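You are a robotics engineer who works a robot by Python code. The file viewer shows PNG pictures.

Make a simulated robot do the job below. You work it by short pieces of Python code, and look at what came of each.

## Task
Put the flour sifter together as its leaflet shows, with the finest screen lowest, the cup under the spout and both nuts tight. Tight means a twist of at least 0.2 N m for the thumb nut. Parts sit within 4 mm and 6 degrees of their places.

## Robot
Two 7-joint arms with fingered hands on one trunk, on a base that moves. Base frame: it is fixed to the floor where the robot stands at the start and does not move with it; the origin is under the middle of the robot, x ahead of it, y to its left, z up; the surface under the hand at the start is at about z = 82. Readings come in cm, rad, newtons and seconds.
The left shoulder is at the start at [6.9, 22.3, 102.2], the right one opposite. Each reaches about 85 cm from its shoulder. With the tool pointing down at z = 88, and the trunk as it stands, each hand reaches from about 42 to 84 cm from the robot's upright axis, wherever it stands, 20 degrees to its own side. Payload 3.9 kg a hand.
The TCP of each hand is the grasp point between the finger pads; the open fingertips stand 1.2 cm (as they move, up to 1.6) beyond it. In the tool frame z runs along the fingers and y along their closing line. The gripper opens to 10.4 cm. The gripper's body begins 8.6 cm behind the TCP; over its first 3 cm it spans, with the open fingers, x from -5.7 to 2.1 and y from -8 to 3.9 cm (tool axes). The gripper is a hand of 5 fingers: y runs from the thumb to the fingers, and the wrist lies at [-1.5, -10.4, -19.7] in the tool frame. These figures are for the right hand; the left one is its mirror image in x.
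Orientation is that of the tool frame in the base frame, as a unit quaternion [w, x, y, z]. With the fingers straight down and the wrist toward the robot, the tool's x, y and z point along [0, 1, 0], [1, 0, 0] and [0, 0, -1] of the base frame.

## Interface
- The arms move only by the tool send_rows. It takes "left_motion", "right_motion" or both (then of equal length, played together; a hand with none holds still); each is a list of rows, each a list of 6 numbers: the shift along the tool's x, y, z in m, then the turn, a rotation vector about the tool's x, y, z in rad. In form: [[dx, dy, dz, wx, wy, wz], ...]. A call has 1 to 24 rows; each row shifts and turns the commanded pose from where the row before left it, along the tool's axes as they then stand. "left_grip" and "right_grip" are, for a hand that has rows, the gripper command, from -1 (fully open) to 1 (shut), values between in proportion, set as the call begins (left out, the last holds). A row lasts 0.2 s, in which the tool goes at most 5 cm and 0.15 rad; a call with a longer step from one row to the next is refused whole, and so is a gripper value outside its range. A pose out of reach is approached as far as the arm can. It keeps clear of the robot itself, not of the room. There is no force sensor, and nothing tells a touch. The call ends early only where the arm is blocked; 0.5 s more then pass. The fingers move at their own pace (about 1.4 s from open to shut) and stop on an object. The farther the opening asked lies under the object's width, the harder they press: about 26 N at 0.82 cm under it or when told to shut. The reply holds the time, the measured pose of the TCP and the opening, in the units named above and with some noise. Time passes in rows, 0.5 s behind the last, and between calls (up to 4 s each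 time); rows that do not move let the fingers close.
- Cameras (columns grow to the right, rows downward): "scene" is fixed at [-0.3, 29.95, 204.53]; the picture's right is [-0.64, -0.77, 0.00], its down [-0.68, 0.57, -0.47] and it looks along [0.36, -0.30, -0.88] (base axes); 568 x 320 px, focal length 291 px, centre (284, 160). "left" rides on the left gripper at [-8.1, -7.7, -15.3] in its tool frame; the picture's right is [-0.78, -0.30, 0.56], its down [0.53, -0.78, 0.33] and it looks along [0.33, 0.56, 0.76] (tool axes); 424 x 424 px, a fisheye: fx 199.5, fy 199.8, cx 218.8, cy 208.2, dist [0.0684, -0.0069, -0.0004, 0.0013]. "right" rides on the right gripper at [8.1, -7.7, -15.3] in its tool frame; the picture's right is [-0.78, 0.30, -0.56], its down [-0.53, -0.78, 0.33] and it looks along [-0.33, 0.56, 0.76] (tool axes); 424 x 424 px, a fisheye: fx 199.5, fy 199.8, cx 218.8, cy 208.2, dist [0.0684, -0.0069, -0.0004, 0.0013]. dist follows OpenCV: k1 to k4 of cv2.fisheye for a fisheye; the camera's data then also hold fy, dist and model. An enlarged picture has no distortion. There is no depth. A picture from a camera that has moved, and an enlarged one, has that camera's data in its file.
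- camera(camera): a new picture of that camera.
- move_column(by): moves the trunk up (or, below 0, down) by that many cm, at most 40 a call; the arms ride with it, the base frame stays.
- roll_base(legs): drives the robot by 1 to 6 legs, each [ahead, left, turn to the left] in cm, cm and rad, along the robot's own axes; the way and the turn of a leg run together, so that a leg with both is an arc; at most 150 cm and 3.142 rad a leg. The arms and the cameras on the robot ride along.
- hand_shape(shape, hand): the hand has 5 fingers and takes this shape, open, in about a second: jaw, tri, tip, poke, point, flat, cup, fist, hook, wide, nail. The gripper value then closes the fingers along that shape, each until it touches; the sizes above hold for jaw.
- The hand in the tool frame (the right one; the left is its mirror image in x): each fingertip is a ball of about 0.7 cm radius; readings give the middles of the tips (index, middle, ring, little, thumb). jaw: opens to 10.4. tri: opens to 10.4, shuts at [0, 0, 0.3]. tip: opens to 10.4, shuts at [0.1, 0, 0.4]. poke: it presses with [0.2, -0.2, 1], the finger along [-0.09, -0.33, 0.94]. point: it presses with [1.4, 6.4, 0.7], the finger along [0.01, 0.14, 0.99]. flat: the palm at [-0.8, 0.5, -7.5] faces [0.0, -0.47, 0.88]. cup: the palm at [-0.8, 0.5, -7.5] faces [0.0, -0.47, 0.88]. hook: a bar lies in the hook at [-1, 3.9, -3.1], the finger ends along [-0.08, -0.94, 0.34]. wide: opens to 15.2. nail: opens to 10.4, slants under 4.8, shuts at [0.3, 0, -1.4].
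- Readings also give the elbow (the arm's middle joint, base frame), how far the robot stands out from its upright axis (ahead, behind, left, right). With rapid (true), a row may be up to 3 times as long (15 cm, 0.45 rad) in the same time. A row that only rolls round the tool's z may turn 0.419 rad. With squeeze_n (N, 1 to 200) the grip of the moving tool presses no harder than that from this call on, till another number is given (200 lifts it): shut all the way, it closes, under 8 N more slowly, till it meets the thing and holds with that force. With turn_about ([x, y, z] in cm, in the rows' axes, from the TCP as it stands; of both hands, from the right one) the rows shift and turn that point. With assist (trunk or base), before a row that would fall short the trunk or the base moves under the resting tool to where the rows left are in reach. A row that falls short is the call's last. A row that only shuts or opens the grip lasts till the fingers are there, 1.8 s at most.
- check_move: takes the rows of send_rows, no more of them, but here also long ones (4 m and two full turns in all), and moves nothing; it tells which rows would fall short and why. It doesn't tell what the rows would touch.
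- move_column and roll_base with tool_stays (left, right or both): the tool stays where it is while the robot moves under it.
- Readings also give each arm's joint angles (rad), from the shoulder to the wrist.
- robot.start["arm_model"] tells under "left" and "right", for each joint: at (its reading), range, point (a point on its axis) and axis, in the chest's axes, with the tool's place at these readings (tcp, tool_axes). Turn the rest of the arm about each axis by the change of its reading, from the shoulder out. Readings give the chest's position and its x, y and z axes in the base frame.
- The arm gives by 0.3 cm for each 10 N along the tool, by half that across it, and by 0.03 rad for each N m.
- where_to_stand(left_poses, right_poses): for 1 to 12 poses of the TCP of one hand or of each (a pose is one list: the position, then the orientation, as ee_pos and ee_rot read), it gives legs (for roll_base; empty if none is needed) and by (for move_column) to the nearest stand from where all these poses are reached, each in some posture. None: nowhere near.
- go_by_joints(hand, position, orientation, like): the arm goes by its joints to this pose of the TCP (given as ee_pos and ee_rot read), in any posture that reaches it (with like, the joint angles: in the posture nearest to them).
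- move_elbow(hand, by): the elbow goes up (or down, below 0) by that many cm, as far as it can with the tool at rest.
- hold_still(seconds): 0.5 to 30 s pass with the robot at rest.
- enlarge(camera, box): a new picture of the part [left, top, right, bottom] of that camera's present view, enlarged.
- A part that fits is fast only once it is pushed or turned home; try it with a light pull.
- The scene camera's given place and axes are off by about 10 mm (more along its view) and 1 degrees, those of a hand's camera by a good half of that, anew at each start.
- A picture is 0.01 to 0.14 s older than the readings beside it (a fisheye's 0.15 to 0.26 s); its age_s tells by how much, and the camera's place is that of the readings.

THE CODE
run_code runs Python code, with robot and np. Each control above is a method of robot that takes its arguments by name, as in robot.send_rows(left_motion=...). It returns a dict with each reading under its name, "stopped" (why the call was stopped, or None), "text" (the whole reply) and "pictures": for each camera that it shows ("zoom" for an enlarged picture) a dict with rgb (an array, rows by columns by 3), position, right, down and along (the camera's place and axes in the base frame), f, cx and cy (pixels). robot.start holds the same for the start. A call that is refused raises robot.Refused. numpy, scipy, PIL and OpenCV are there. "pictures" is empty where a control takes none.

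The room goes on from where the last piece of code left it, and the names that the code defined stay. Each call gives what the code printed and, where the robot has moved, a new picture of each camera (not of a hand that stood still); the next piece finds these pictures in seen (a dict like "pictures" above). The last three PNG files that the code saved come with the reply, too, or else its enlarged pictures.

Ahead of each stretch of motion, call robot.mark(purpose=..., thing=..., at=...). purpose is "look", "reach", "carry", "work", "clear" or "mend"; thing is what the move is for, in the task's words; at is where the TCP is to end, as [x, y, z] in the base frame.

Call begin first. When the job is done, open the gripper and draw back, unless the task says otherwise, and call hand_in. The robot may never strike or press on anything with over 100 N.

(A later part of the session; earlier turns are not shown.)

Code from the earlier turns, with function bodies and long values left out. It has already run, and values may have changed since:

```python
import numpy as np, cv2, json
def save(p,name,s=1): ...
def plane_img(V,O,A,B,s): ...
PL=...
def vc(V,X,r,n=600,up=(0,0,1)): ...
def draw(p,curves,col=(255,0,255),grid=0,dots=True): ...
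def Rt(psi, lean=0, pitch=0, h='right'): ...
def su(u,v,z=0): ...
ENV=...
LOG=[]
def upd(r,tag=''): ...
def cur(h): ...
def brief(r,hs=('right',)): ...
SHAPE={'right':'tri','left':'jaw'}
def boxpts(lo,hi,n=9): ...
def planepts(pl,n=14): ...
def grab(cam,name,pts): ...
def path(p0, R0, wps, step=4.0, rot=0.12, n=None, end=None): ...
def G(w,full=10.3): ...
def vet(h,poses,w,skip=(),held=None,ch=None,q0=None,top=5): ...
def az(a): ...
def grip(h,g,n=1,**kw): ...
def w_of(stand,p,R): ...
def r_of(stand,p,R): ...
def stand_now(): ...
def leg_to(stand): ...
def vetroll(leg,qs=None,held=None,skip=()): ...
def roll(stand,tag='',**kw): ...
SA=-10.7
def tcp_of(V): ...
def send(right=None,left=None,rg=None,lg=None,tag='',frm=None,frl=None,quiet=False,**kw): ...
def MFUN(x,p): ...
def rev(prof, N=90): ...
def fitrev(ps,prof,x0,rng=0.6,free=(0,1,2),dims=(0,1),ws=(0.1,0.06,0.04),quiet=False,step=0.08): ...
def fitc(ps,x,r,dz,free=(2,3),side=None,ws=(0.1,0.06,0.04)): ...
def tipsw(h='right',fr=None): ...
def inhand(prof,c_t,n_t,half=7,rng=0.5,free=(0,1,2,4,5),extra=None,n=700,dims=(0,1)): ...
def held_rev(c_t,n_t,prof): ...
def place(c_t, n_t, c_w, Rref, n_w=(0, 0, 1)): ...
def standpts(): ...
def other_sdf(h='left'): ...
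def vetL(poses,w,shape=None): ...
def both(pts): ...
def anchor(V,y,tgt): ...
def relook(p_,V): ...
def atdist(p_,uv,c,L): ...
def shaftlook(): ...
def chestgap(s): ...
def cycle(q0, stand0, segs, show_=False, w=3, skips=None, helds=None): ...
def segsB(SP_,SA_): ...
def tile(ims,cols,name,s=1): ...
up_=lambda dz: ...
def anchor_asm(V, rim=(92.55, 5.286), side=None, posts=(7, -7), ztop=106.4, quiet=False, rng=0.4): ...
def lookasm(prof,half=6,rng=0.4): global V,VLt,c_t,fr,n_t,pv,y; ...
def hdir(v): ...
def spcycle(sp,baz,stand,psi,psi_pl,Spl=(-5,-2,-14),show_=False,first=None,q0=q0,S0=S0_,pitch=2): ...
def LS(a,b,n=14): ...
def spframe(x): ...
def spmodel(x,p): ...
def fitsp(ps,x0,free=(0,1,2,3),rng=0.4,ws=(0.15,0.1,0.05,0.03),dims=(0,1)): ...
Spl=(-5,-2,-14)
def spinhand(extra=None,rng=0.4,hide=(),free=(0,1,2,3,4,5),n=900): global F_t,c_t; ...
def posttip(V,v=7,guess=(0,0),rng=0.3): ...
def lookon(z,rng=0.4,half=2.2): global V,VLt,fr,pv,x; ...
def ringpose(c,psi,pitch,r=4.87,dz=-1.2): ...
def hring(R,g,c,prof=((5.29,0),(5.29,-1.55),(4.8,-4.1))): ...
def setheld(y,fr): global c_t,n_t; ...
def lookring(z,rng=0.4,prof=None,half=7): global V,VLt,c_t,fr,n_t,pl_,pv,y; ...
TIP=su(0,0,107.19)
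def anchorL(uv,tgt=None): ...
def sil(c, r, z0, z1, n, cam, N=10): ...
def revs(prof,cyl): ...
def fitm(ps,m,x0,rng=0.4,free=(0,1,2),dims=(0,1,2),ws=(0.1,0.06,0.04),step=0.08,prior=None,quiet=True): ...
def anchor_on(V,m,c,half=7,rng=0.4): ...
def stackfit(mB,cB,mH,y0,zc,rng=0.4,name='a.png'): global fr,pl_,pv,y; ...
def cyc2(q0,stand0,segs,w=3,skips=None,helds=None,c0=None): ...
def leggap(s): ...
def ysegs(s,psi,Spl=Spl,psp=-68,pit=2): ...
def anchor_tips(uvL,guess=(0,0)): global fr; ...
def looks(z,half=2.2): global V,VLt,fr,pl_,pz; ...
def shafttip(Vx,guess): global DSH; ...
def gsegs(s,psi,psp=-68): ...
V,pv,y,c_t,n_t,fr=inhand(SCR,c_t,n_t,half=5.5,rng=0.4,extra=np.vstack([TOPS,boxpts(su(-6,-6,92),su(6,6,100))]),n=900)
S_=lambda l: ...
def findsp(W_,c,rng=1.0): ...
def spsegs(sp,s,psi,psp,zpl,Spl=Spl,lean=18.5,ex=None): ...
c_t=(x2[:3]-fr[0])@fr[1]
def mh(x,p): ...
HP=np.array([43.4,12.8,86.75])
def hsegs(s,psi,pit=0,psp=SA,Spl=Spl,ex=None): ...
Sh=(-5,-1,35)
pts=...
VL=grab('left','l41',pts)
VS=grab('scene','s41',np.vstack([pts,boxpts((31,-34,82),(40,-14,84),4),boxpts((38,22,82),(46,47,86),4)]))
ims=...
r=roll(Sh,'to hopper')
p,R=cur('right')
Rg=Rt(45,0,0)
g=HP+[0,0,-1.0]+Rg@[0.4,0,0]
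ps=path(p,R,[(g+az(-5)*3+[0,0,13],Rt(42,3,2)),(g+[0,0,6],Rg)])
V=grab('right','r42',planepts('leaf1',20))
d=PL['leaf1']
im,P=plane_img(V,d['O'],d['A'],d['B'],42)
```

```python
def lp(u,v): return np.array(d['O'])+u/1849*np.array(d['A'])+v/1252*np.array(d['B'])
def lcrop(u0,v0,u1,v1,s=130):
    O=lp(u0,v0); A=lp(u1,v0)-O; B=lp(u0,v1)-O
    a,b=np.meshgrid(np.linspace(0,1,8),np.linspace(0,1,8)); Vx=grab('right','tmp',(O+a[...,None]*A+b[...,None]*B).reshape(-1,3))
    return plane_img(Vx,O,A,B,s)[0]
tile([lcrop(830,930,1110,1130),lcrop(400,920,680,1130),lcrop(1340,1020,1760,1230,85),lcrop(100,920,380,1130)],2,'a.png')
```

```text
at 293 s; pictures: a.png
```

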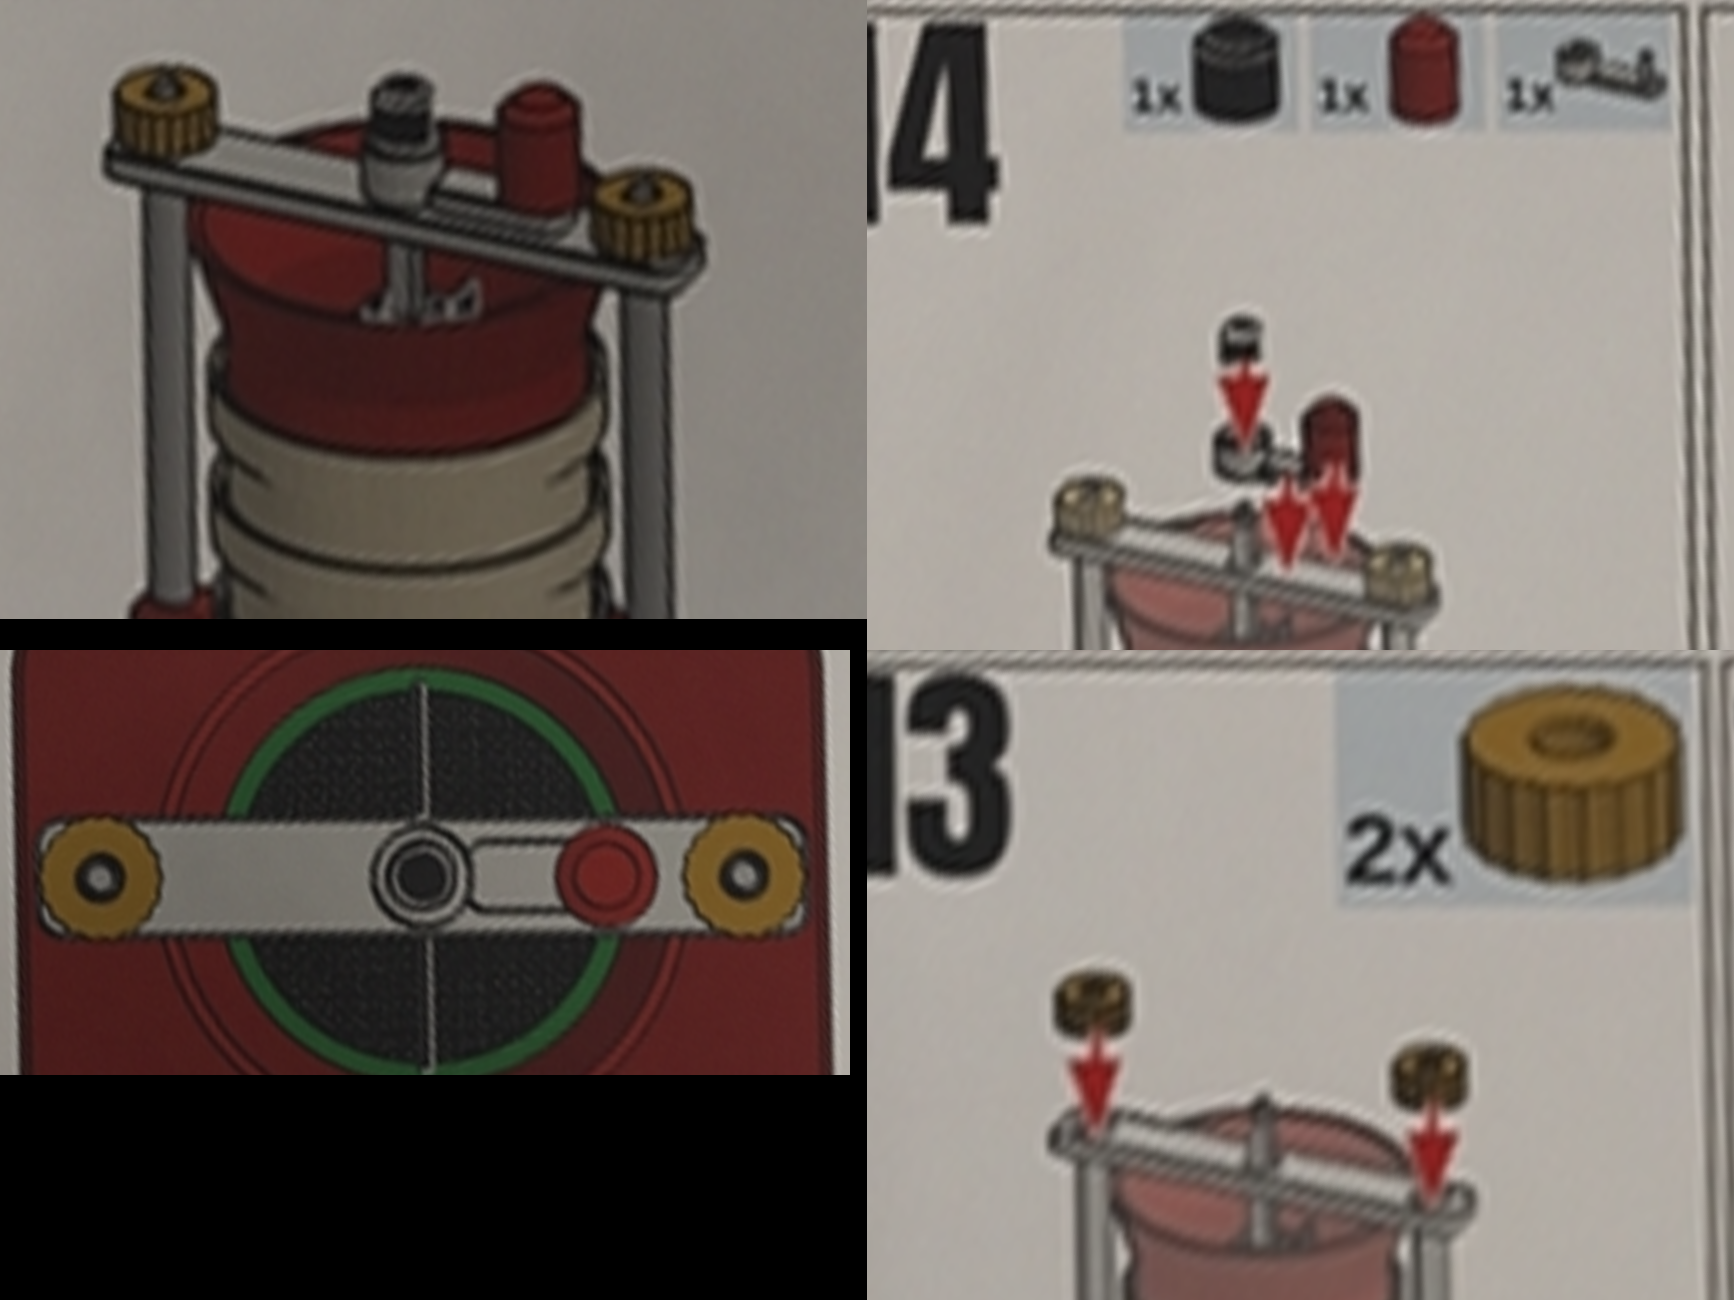

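```python
p,R=cur('right'); ps=path(p,R,[(g+az(-5)*3+[0,0,13],Rt(42,3,2)),(g+[0,0,6],Rg)])
r=send(right=ps,rg=G(13.6,15.15),tag='hopper hover'); print(r['right_fingertips'])
V=grab('right','r43',np.vstack([boxpts(HP-[7,7,5],HP+[7,7,1]),boxpts((39,22,82),(44,31,84),4),boxpts((42,41,82),(47,46,86),3)])); fr=tcp_of(V)
HPROF=[(5.77,0),(5.45,0),(4.45,-4.9,'far',1.0),(4.45,-3.0,'far',1.0)]
pv=vc(V,HP-[0,0,2],8,900); y=fitrev([pv],HPROF[:2],list(HP),rng=0.8,free=(0,1,2),ws=(0.15,0.1,0.06,0.04)); print(np.round(y,2),np.round(fr[0],2))
save(draw(pv,[c[0] for c in rev(HPROF)(y,pv)],grid=50),'a.png')
```

```text
t 295.8 stopped None base [-5.05, -1.37, 0.612] chest [-6.51, -1.84, 116.13]
  right [43.23, 13.37, 91.66] [-0.001, 0.384, 0.923, 0.0] w 13.74 q [0.99, 0.77, -0.94, 2.07, 0.74, -1.48, 0.86] elb [38.81, -24.33, 102.1] sw 64
  err right [ 0.11  0.29 -0.09] [ 0.04  0.11 -0.18]
[[0.67, 7.47, -0.8], [-1.05, 7.51, -0.67], [-2.72, 7.6, -1.1], [-4.33, 6.92, -2.91], [-0.02, -7.62, -0.85]]
fit [43.42  12.875 86.8    0.     0.     0.   ] med 0.004 inl 0.99
[43.42 12.88 86.8   0.    0.    0.  ] [43.28 13.54 91.79]
at 296 s; pictures: scene, right, a.png
```

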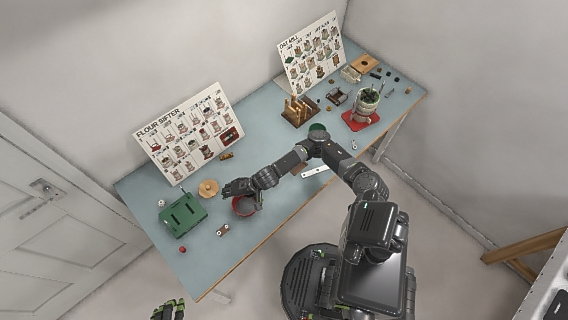

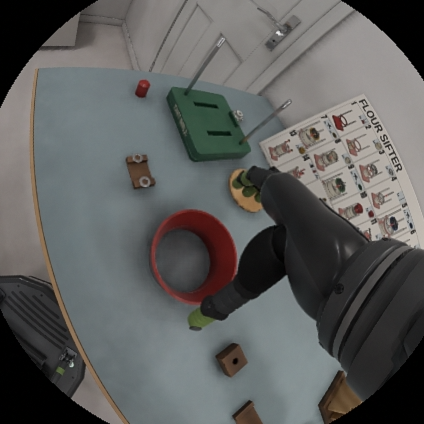

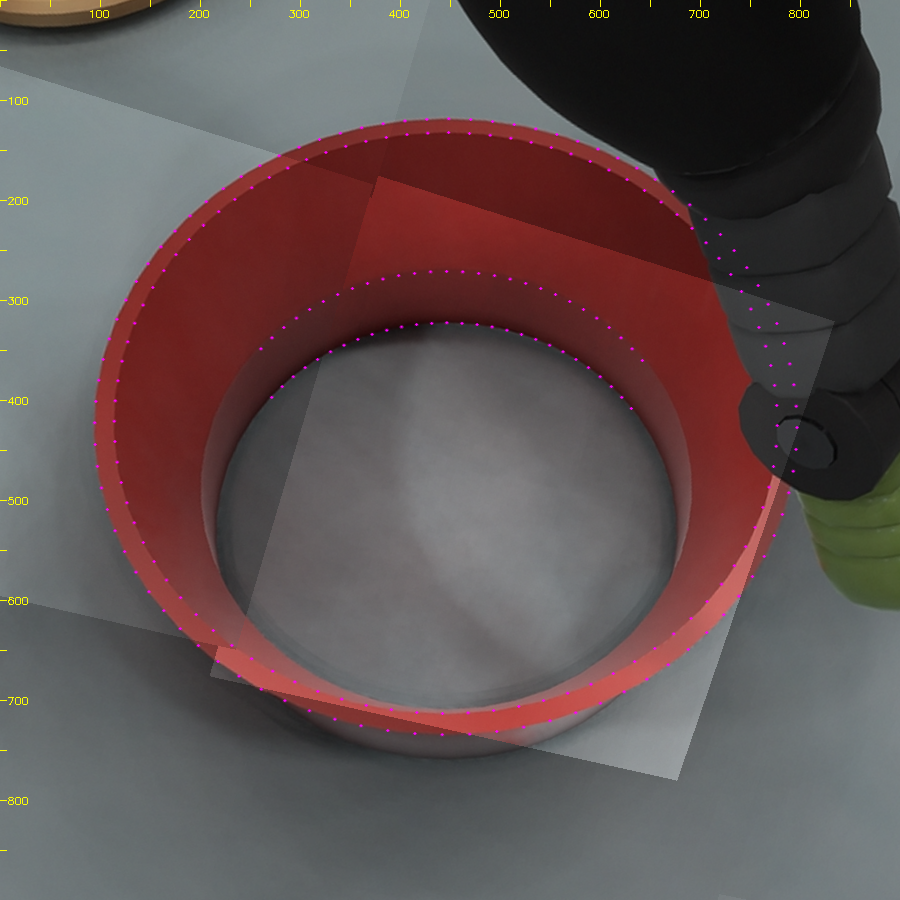

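```python
HPc=y[:3].copy(); g=HPc+[0,0,-1.15]+Rg@[0.35,0,0]
ps=path(*fr,[(np.r_[g[:2],88.5],Rg),(g,Rg)],step=2.5)
r=send(right=ps,frm=fr,tag='hopper down')
V=grab('right','tmp',boxpts(HP-[8,8,5],HP+[8,8,1])); fr=tcp_of(V)
pv=vc(V,HP-[0,0,2],8,900); y=fitrev([pv],HPROF[:2],list(HPc),rng=0.6,free=(0,1,2),ws=(0.15,0.1,0.06,0.04)); print(np.round(y,2),np.round(fr[0],2),'in tool',np.round((y[:3]-fr[0])@fr[1],2))
save(draw(pv,[c[0] for c in rev(HPROF)(y,pv)],grid=50),'a.png')
```

```text
t 297.0 stopped None base [-5.05, -1.37, 0.612] chest [-6.51, -1.85, 116.13]
  right [42.85, 12.81, 85.63] [0.001, 0.381, 0.925, 0.0] w 13.74 q [0.86, 0.79, -0.99, 2.04, 0.62, -1.35, 0.86] elb [37.23, -25.65, 100.08] sw 66
  err right [-0.32 -0.31 -0.02] [-0.04 -0.11  0.23]
fit [43.39  12.829 86.795  0.     0.     0.   ] med 0.014 inl 0.74
[43.39 12.83 86.8   0.    0.    0.  ] [43.08 12.85 85.59] in tool [-0.24  0.21 -1.2 ]
at 297 s; pictures: scene, right, a.png
```

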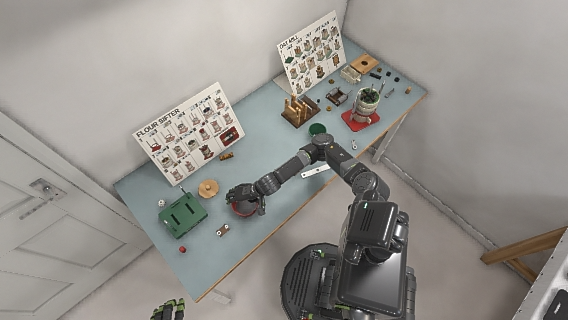

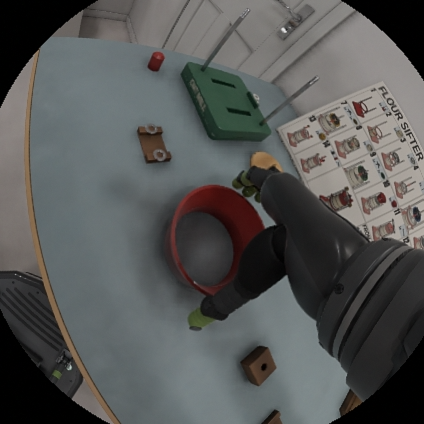

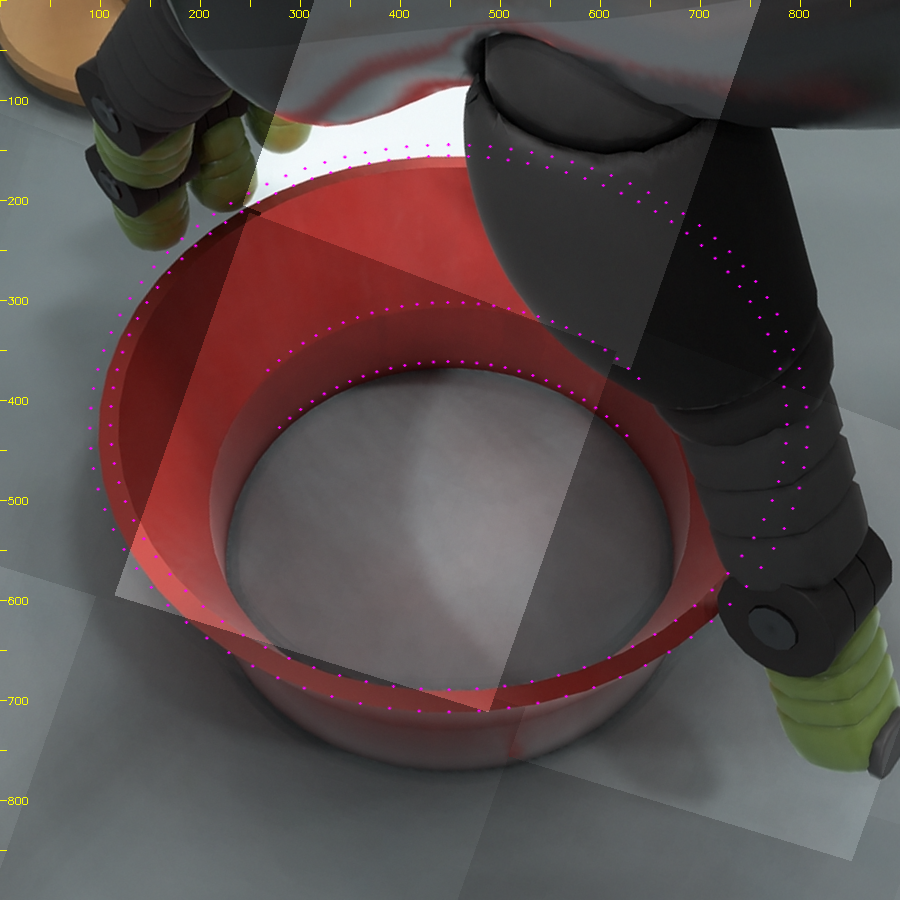

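```python
y=fitrev([pv],HPROF,list(HPc),rng=0.6,free=(0,1,2),dims=(0,1,2),ws=(0.12,0.08,0.05,0.04),step=0.1); print(np.round(y,2),np.round(fr[0],2),'in tool',np.round((y[:3]-fr[0])@fr[1],2))
save(draw(pv,[c[0] for c in rev(HPROF)(y,pv)],grid=50),'a.png')
```

```text
fit [43.556 12.821 86.373  0.     0.     0.   ] med 0.005 inl 0.85
[43.56 12.82 86.37  0.    0.    0.  ] [43.08 12.85 85.59] in tool [-0.36  0.32 -0.78]
at 297 s; pictures: a.png
```

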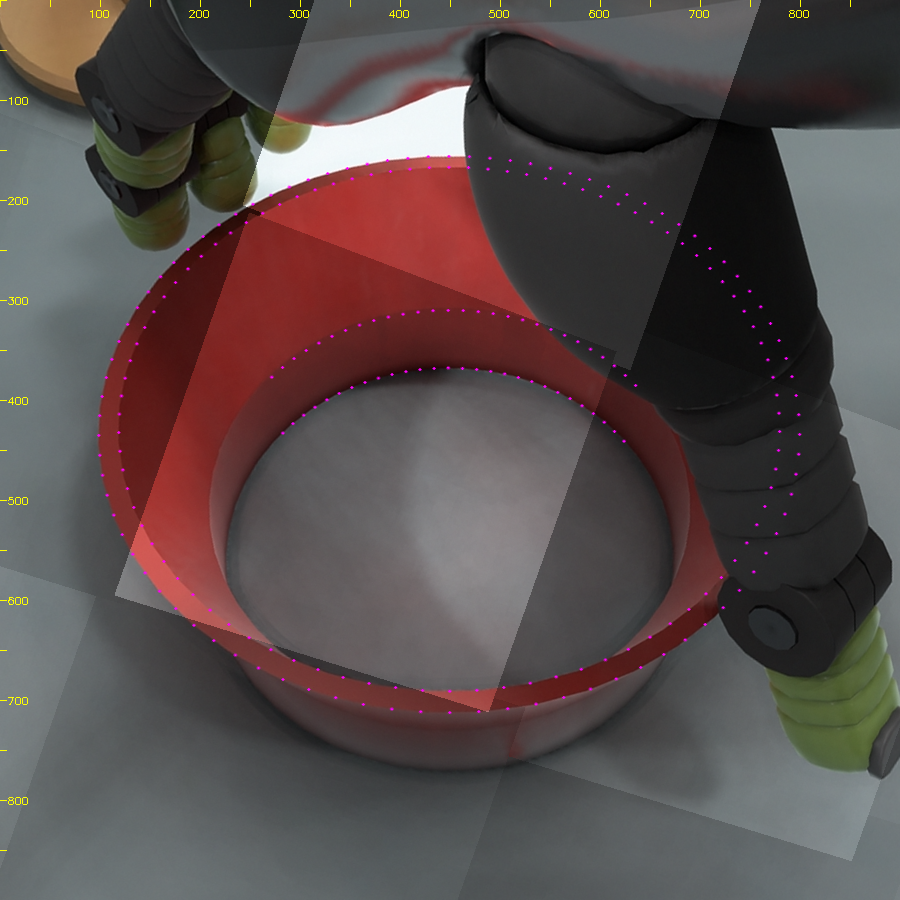

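```python
r=upd(robot.send_rows(right_motion=[[0,0.0028,0.0035,0,0,0]]),'adj')
r=grip('right',1,squeeze_n=20)
V=grab('right','tmp',boxpts(HP-[8,8,5],HP+[8,8,1])); fr=tcp_of(V)
c0_=fr[0]+fr[1]@[-0.36,0,-1.1]
pv=vc(V,c0_-[0,0,2],8,900); y=fitrev([pv],HPROF,list(c0_),rng=0.5,free=(0,1,2,4,5),dims=(0,1,2),ws=(0.12,0.08,0.05,0.04),step=0.1); setheld(y,fr)
save(draw(pv,[c[0] for c in rev(HPROF)(y,pv)],grid=50),'a.png')
```

```text
grip t 299.1 None w 11.84 [[0.59, 6.57, -0.07], [-1.16, 5.61, 0.41], [-2.68, 5.64, 0.05], [-4.37, 5.29, -1.75], [-0.04, -7.29, -0.6]]
fit [4.3337e+01 1.2485e+01 8.6694e+01 0.0000e+00 1.0000e-03 2.0000e-03] med 0.004 inl 0.87
in tool [-0.24 -0.31 -1.39] [ 0.     0.001 -1.   ] tilt 0.1
at 299 s; pictures: scene, right, a.png
```

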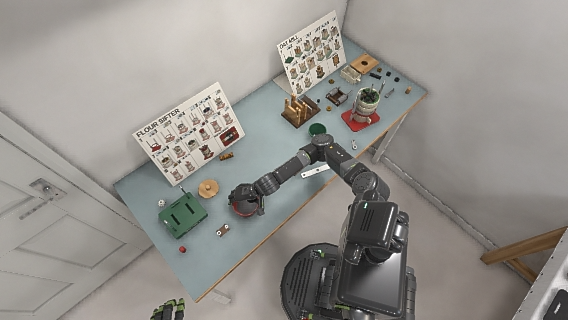

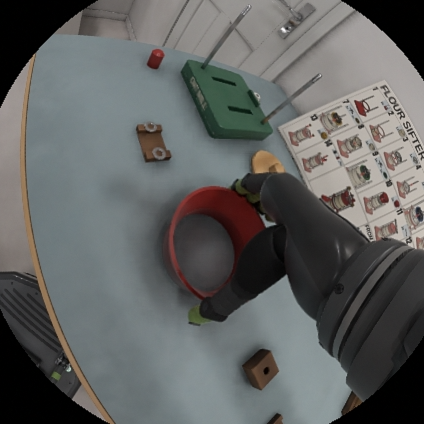

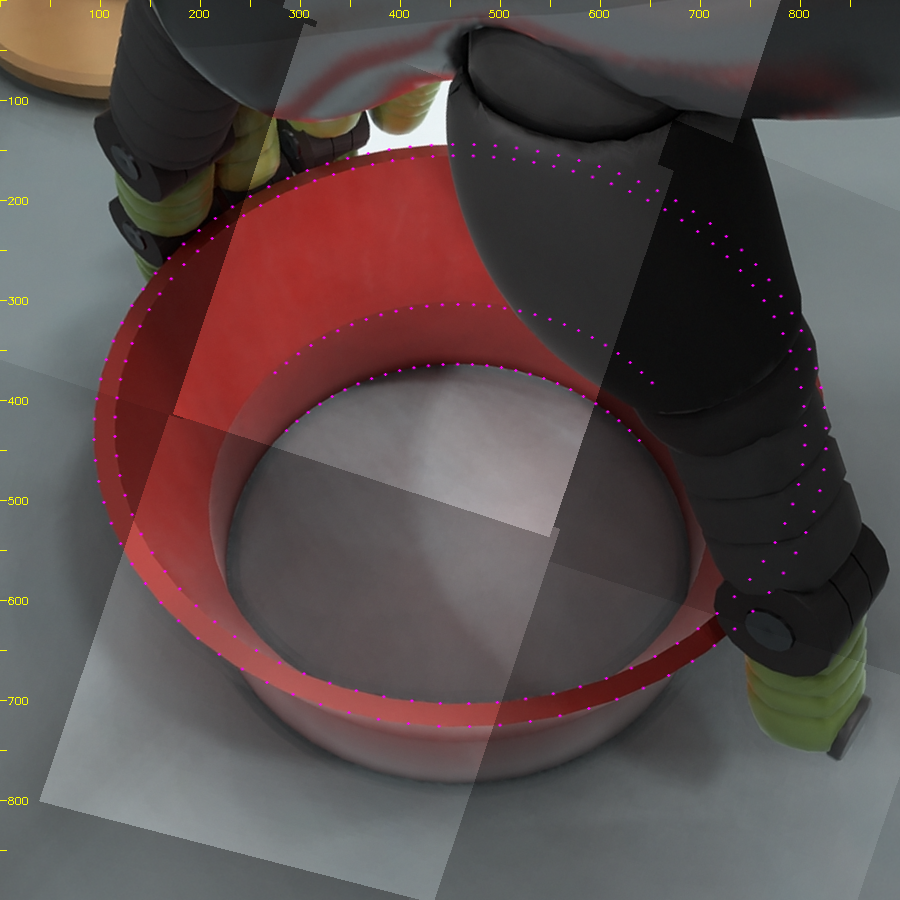

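```python
VLt=grab('left','tmpl',boxpts(HP-[8,8,5],HP+[8,8,6])); VS=grab('scene','tmps',boxpts(HP-[8,8,5],HP+[8,8,6]))
T=fr[0]+fr[1]@[0,-6.5,-1.4]
tile([vc(VLt,HP+[0,0,0],10,800),vc(VS,HP,10,800),vc(V,T,3,800),vc(V,fr[0]+fr[1]@[0,5.5,-1.4],3.5,800)],2,'a.png')
for l in LOG:
    if 'fun' in l[0] or (l[0]=='grip' and l[1].get('right_width',0)>9): print(l[0],l[1]['time'],l[1]['right_width'],l[1]['right_fingertips'])
```

```text
to funnel 38.5 9.67 [[0.91, 5.37, 0.42], [-0.78, 5.91, 0.38], [-2.59, -0.68, -5.52], [-3.62, -0.89, -6.15], [-0.01, -5.96, 0.09]]
funnel at 44.6 12.74 [[0.61, 6.98, -0.4], [-1.16, 7.01, -0.34], [-2.79, 7.06, -0.64], [-4.28, 6.74, -2.71], [-0.05, -7.2, -0.54]]
grip 45.9 9.83 [[0.62, 6.15, 0.2], [-1.21, 5.79, 0.35], [-2.8, 5.44, -0.02], [-4.29, 5.27, -1.7], [0.01, -5.9, 0.19]]
funnel lift 47.3 10.31 [[0.64, 5.93, 0.22], [-1.19, 5.63, 0.41], [-2.7, 5.3, 0.0], [-4.29, 5.27, -1.7], [0.01, -5.9, 0.19]]
funnel over 52.3 10.09 [[0.66, 5.91, 0.39], [-1.05, 5.57, 0.44], [-2.84, 5.24, 0.11], [-4.29, 5.27, -1.7], [-0.01, -5.95, 0.11]]
funnel down 53.8 10.09 [[0.66, 5.91, 0.39], [-1.05, 5.57, 0.44], [-2.84, 5.24, 0.11], [-4.29, 5.27, -1.7], [-0.01, -5.95, 0.11]]
funnel release 57.2 11.9 [[0.59, 6.83, -0.09], [-1.06, 6.79, -0.21], [-2.76, 6.9, -0.46], [-4.23, 6.51, -2.52], [0.02, -6.93, -0.39]]
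grip 299.1 11.84 [[0.59, 6.57, -0.07], [-1.16, 5.61, 0.41], [-2.68, 5.64, 0.05], [-4.37, 5.29, -1.75], [-0.04, -7.29, -0.6]]
at 299 s; pictures: a.png
```

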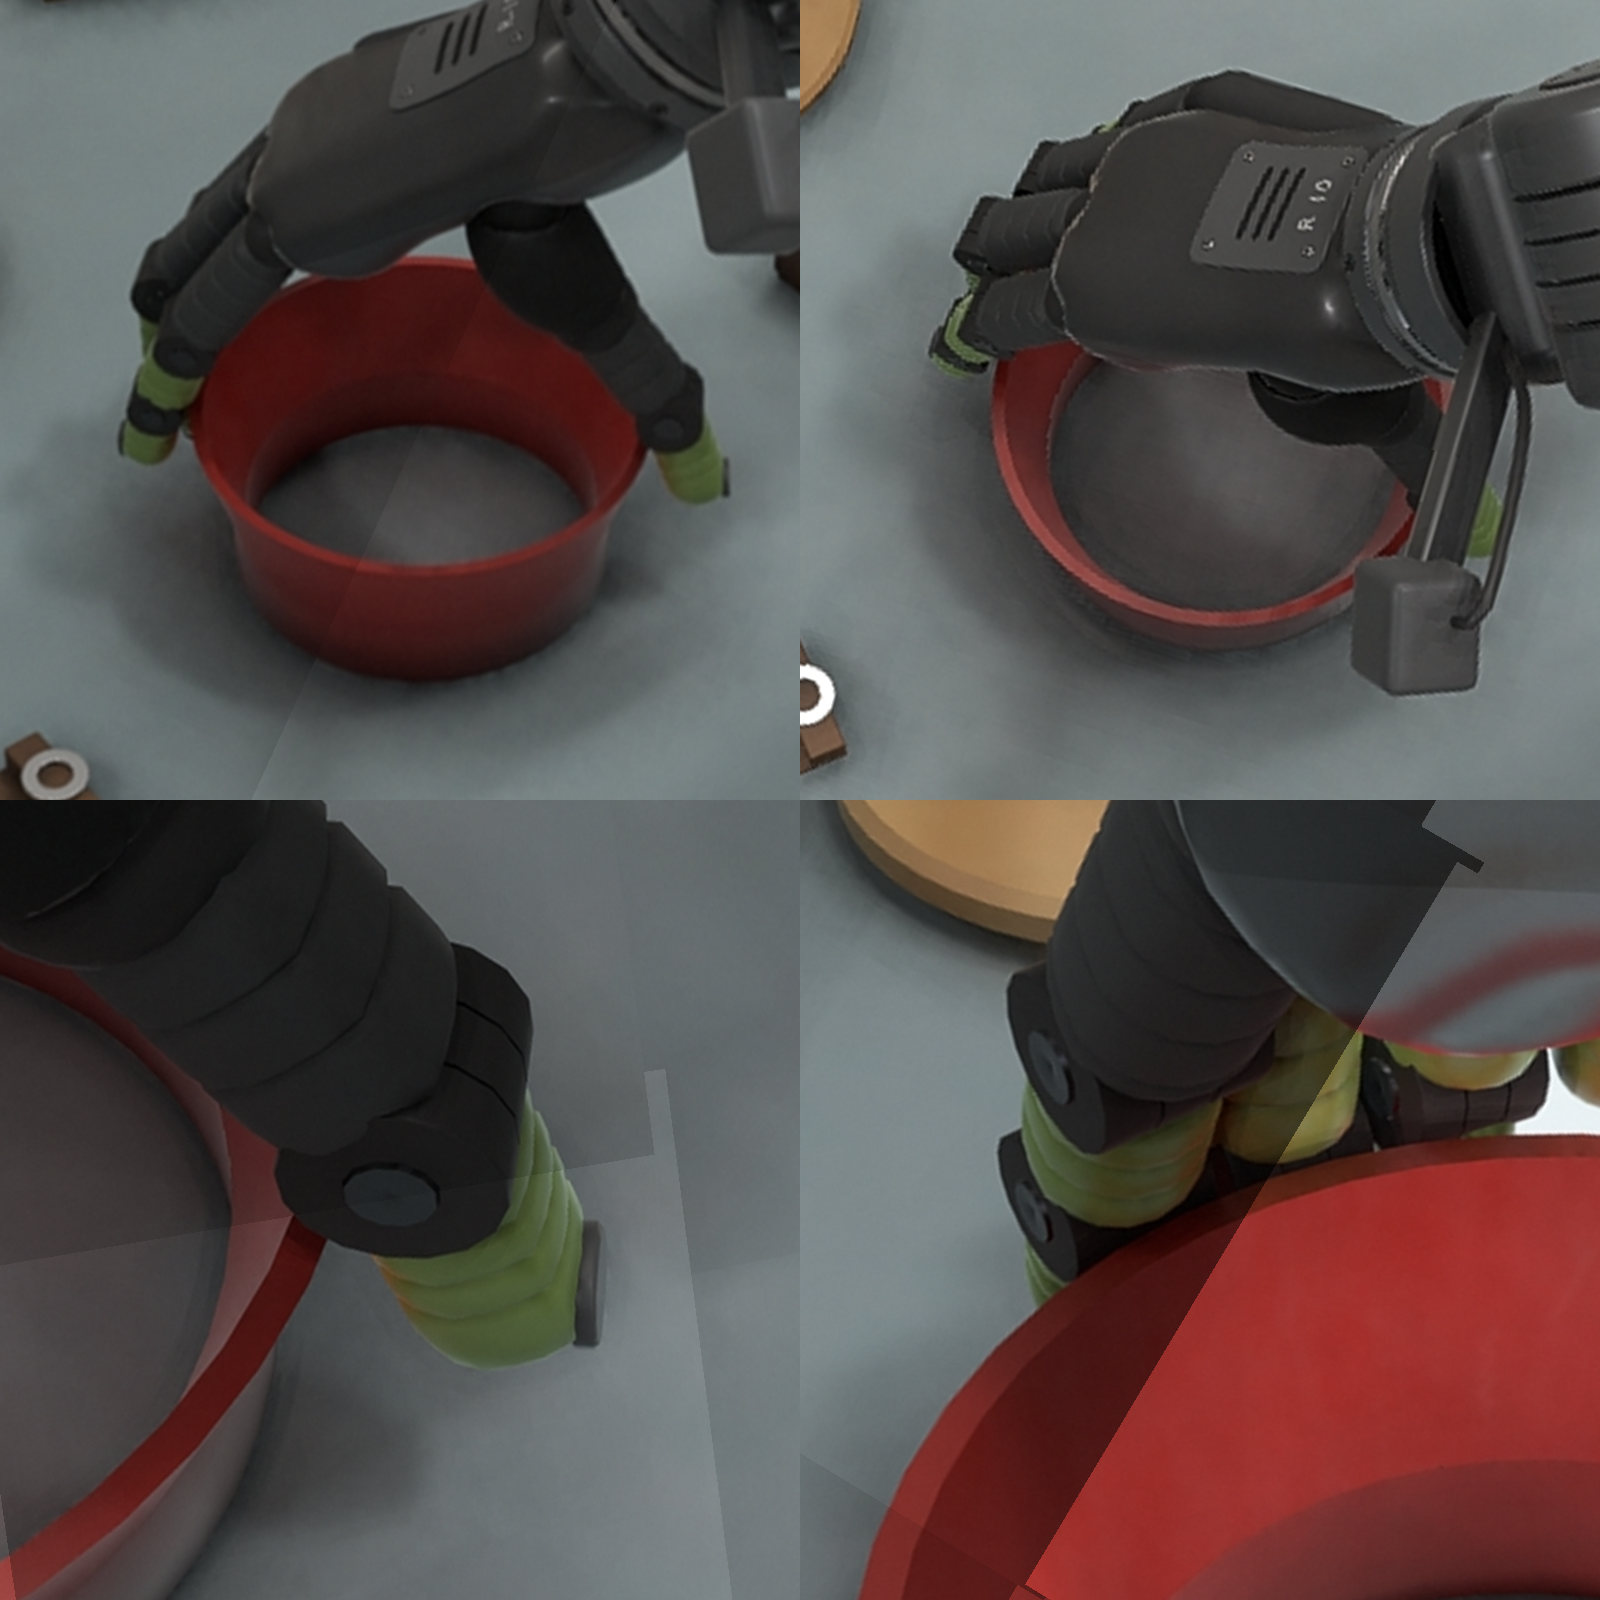

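```python
robot.mark(purpose='carry',thing='hopper',at=[44.4,-62.5,102.1])
r=upd(robot.send_rows(right_motion=[[0,0,-0.004,0,0,0],[0,0,-0.006,0,0,0]]),'hopper lift'); brief(r); print(r['right_fingertips'])
def hopin():
    p,R=cur('right'); c=p+R@c_t
    V=grab('right','tmp',boxpts(c-[7,7,5],c+[7,7,1])); fr=tcp_of(V); c=fr[0]+fr[1]@c_t; nn=fr[1]@n_t
    pv=vc(V,c-[0,0,2],8,800); y=fitrev([pv],HPROF,list(c)+[0,nn[0]/nn[2],nn[1]/nn[2]],rng=0.5,free=(0,1,2,4,5),dims=(0,1,2),ws=(0.15,0.1,0.06,0.04),step=0.1); setheld(y,fr)
    return V,pv,y,fr
V,pv,y,fr=hopin(); VLt=grab('left','tmpl',boxpts(HP-[8,8,5],HP+[8,8,6]))
tile([draw(pv,[c[0] for c in rev(HPROF)(y,pv)],grid=50),vc(VLt,HP+[0,0,0],10,800)],2,'a.png')
```

```text
t 300.6 stopped None base [-5.05, -1.37, 0.612] chest [-6.51, -1.84, 116.13]
  right [43.13, 12.96, 86.25] [0.001, 0.381, 0.925, 0.0] w 12.19 q [0.87, 0.78, -0.98, 2.03, 0.63, -1.36, 0.85] elb [37.41, -25.33, 100.18] sw 66
[[0.63, 6.56, -0.1], [-1.1, 5.58, 0.29], [-2.71, 5.21, -0.07], [-4.37, 5.29, -1.75], [0.2, -6.38, -0.13]]
fit [ 4.3450e+01  1.2961e+01  8.7515e+01  0.0000e+00 -3.8000e-02 -9.0000e-03] med 0.004 inl 0.82
in tool [-0.15  0.07 -1.16] [ 0.021 -0.034 -0.999] tilt 2.2
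at 301 s; pictures: scene, right, a.png
```

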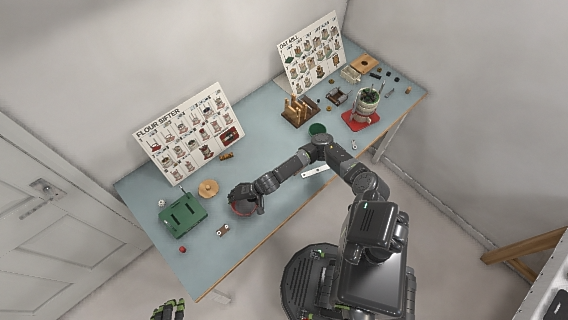

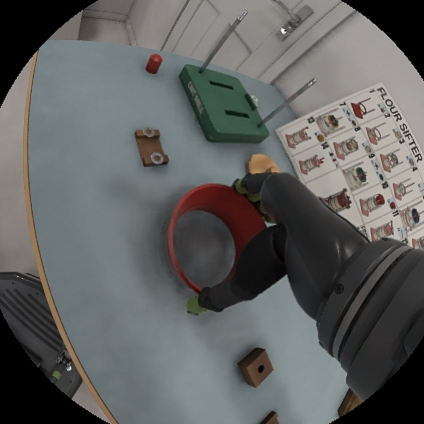

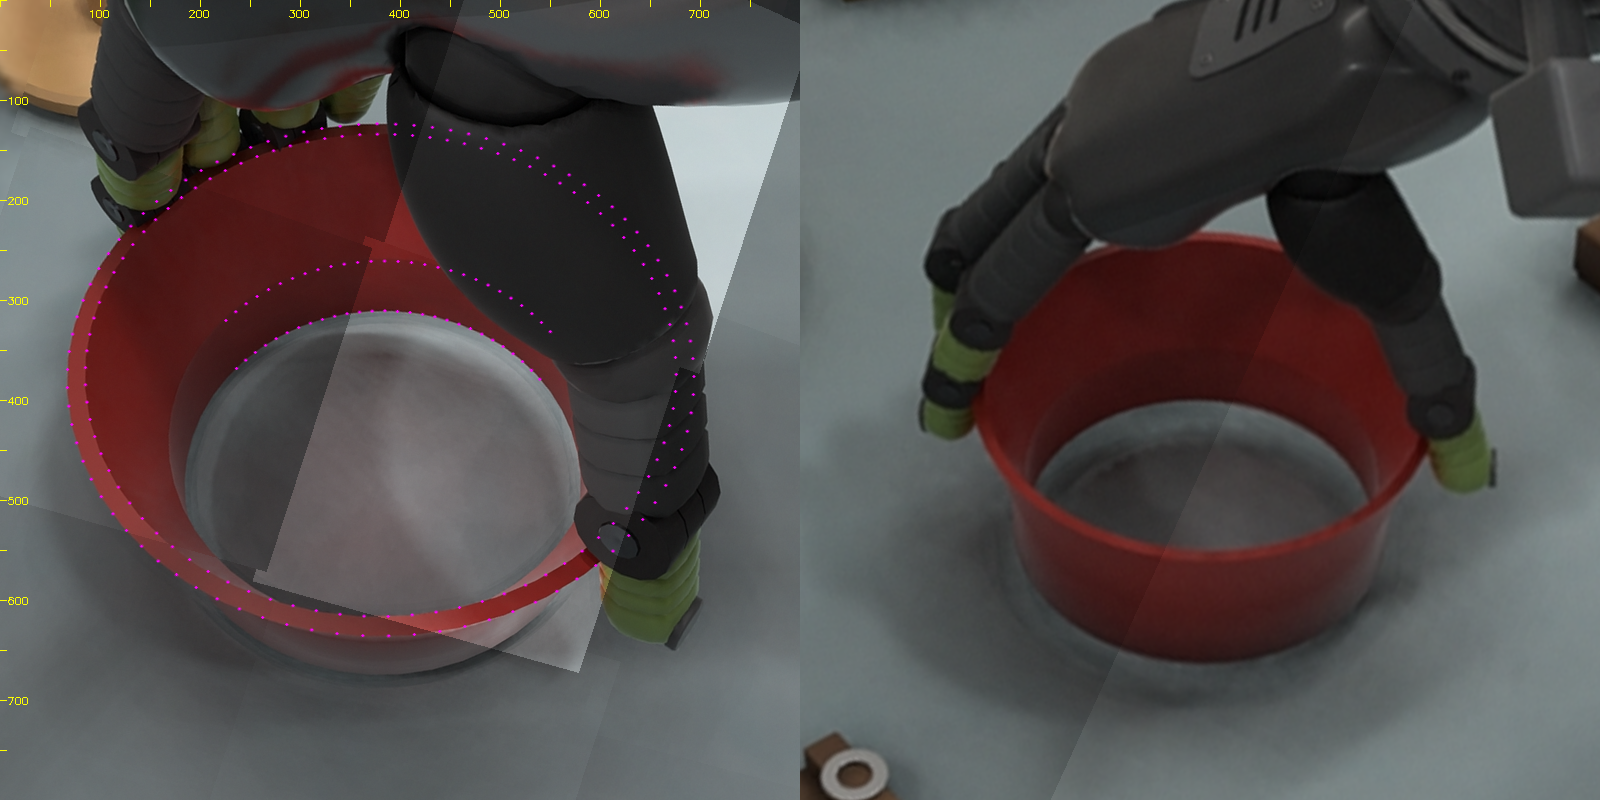

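```python
r=upd(robot.send_rows(right_motion=[[0,0,-0.005,0,0,0],[0,0,-0.005,0,0,0],[0,0,-0.005,0,0,0]]),'hopper lift2'); brief(r); print(r['right_fingertips'])
V,pv,y,fr=hopin(); VLt=grab('left','tmpl',boxpts(HP-[8,8,5],HP+[8,8,8]))
tile([draw(pv,[c[0] for c in rev(HPROF)(y,pv)],grid=50),vc(VLt,HP+[0,0,1.5],10,800)],2,'a.png')
```

```text
t 301.6 stopped None base [-5.05, -1.37, 0.612] chest [-6.51, -1.84, 116.13]
  right [43.29, 12.99, 87.72] [0.001, 0.381, 0.925, 0.0] w 10.98 q [0.9, 0.78, -0.96, 2.04, 0.66, -1.4, 0.85] elb [38.03, -24.99, 100.55] sw 65
[[0.62, 6.25, 0.05], [-1.11, 5.37, 0.49], [-2.68, 5.12, 0.11], [-4.37, 5.29, -1.75], [-0.07, -6.35, -0.06]]
fit [ 4.3475e+01  1.2893e+01  8.8921e+01  0.0000e+00 -4.4000e-02  2.4000e-02] med 0.004 inl 0.87
in tool [-0.16 -0.09 -1.2 ] [ 0.047 -0.015 -0.999] tilt 2.9
at 302 s; pictures: scene, right, a.png
```

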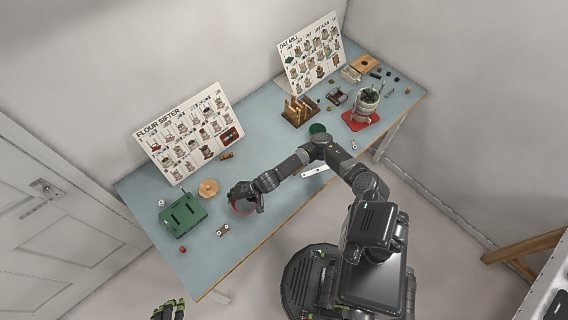

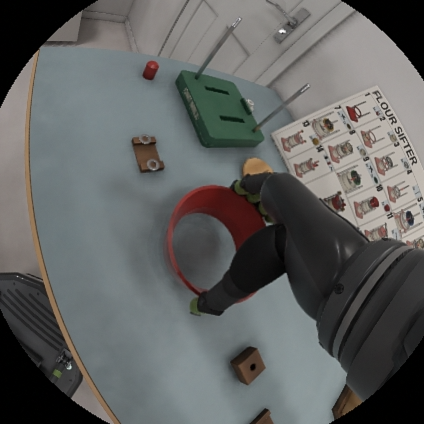

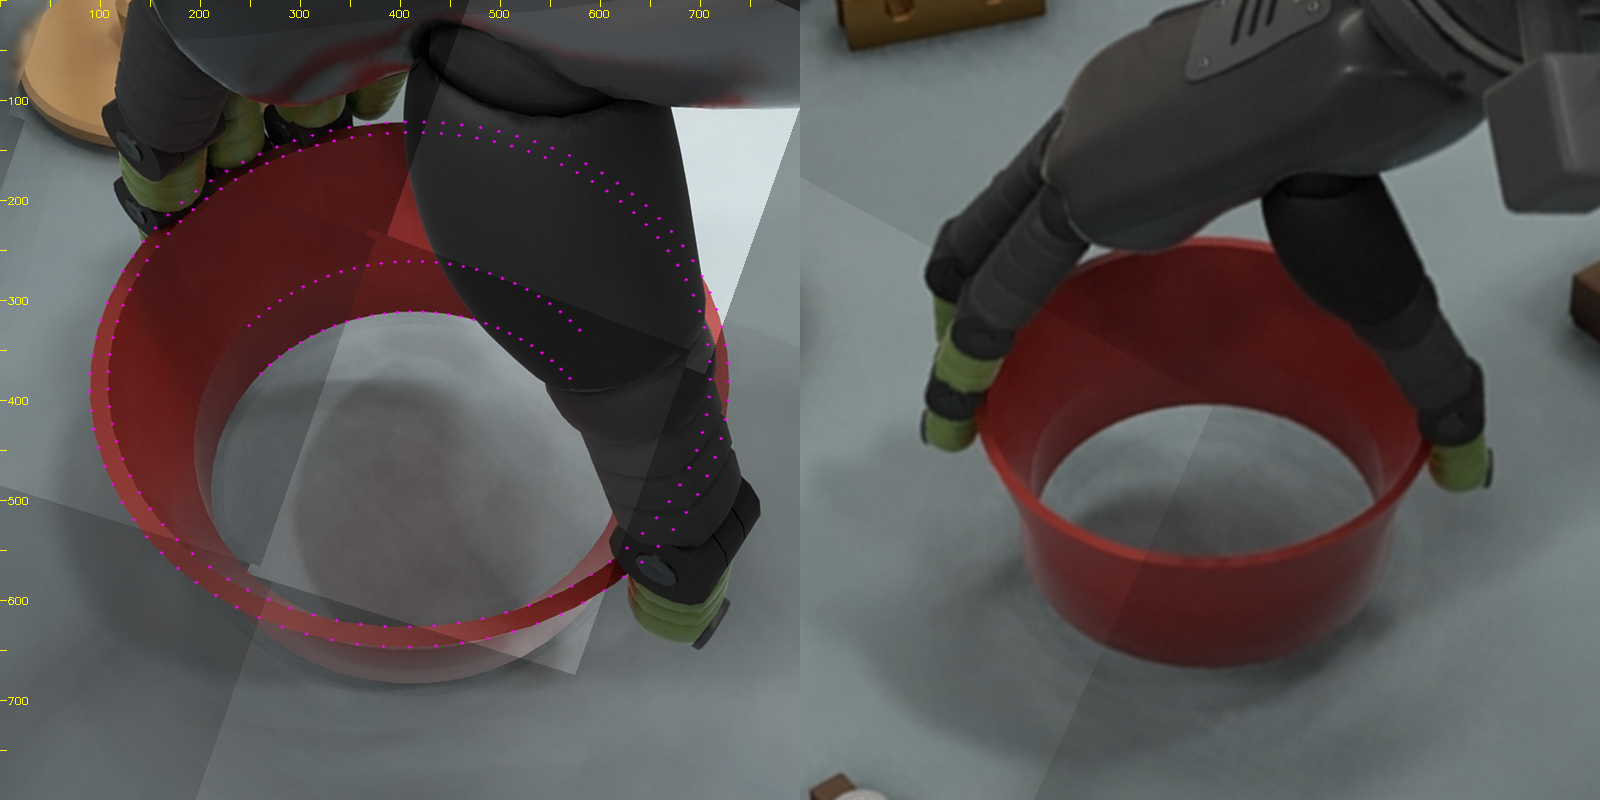

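```python
ENV.pop('hopper',None)
HH=held_rev(c_t,n_t,[(5.77,0),(4.8,-3),(4.8,-4.9)])
p,R=cur('right'); S=stand_now()
Rpl=Rt(SA,0,0); pp,Rp=place(c_t,n_t,su(-1,1.0,115.3),Rpl)
pe,Re=w_of(S,*r_of(Spl,pp,Rp)); print(np.round(pe,1))
ps=path(p,R,[(p+[0,0,5],R),(p+az(-5)*5+[0,0,17],Rt(42,0,0)),(pe,Re)],step=3.5); q=vet('right',ps,11,held=HH,skip=('table',))
vetroll(leg_to(Spl),{'right':q},held=HH)
```

```text
[ 71.6  -3.3 114.1]
  rows 16 margin 0.33 (row 6 j6) dq 0.17 q [1.62, 0.78, -0.72, 0.85, 1.08, -1.56, -0.13] sw 44 elb [42.0, -22.0, 118.0] [(8.6, 'disc', 'ring', 0), (10.6, 'gfun', 'elbow', 0), (10.9, 'oatbase', 'index', 0), (11.3, 'leaf1', 'held', 15), (13.3, 'wallB', 'little', 15)]
  roll [-0.07, -0.65, -0.86] chest gap 11.7 [(3.0, 'shaft', 'right', 'held', 14), (3.9, 'postL', 'right', 'held', 13), (4.7, 'postR', 'right', 'held', 15), (9.3, 'sp1', 'right', 'held', 14)]
at 302 s; pictures: none, as the robot has not moved
```

```python
r=send(right=ps,tag='hopper up'); print(r['right_fingertips'])
V,pv,y,fr=hopin(); save(draw(pv,[c[0] for c in rev(HPROF)(y,pv)],grid=50),'a.png')
```

```text
t 305.5 stopped None base [-5.05, -1.37, 0.612] chest [-6.28, -1.83, 116.02]
  right [71.47, -3.52, 114.1] [-0.025, 0.436, 0.9, 0.001] w 11.01 q [1.62, 0.78, -0.71, 0.89, 1.08, -1.58, -0.1] elb [42.12, -22.52, 116.81] sw 44
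  err right [-0.12 -0.19 -0.01] [-0.25  0.2  -0.05]
[[0.65, 6.15, 0.0], [-1.12, 5.29, 0.5], [-2.7, 5.21, 0.04], [-4.37, 5.29, -1.75], [-0.09, -6.62, -0.2]]
fit [ 7.17320e+01 -3.60200e+00  1.15432e+02  0.00000e+00  9.00000e-03
  1.10000e-02] med 0.004 inl 0.83
in tool [-0.15 -0.18 -1.19] [ 0.048 -0.005 -0.999] tilt 0.8
at 305 s; pictures: scene, right, a.png
```

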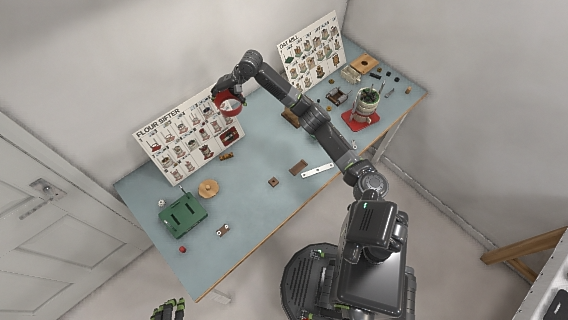

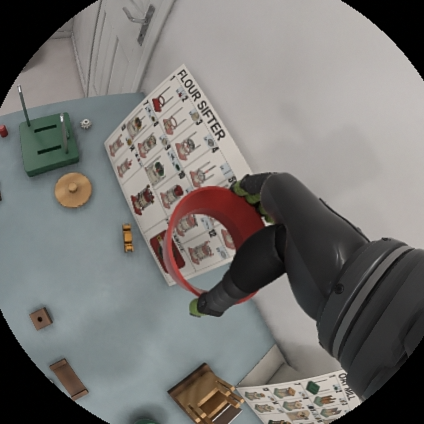

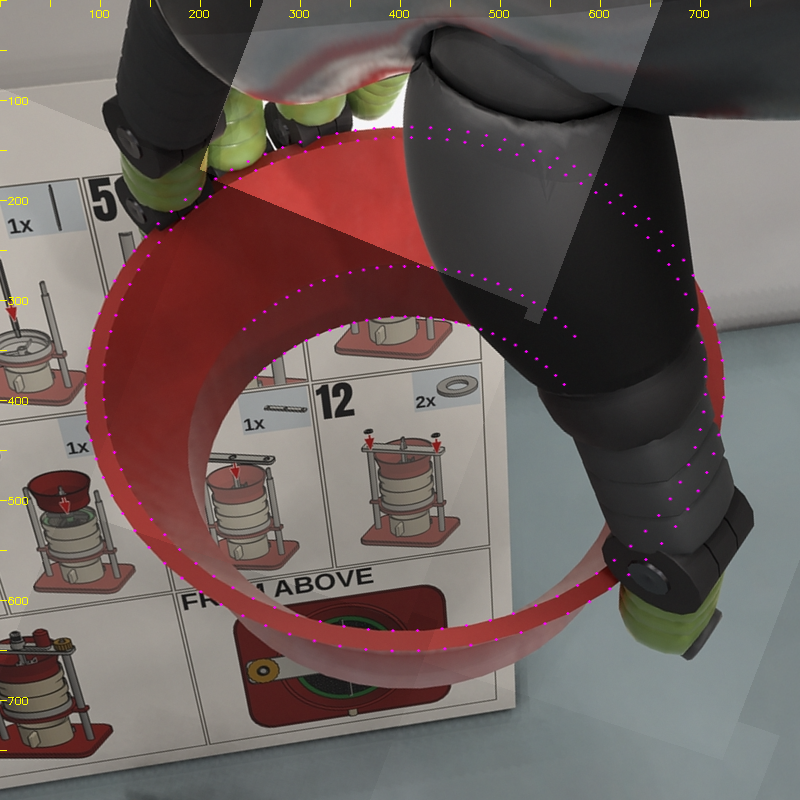

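```python
r=roll(Spl,'hopper to sifter'); print(r['right_fingertips'])
V,VLt,fr=both(boxpts(su(-7,-8,92),su(7,8,117)))
pr_=vc(V,su(0,0,107),11,900); pl_=vc(VLt,su(0,0,106),12,900)
tile([draw(pr_,[TIP],grid=50),draw(pl_,[TIP],grid=50)],2,'a.png')
```

```text
t 308.3 stopped None base [-5.38, -1.68, -0.241] chest [-6.3, -1.4, 115.95]
  stand [ -5.38  -1.68 -13.81] right [43.76, -60.72, 114.12] w 10.96
[[0.52, 6.19, 0.09], [-1.12, 5.29, 0.5], [-2.7, 5.21, 0.04], [-4.37, 5.29, -1.75], [-0.05, -6.56, -0.08]]
at 308 s; pictures: scene, right, left, a.png
```

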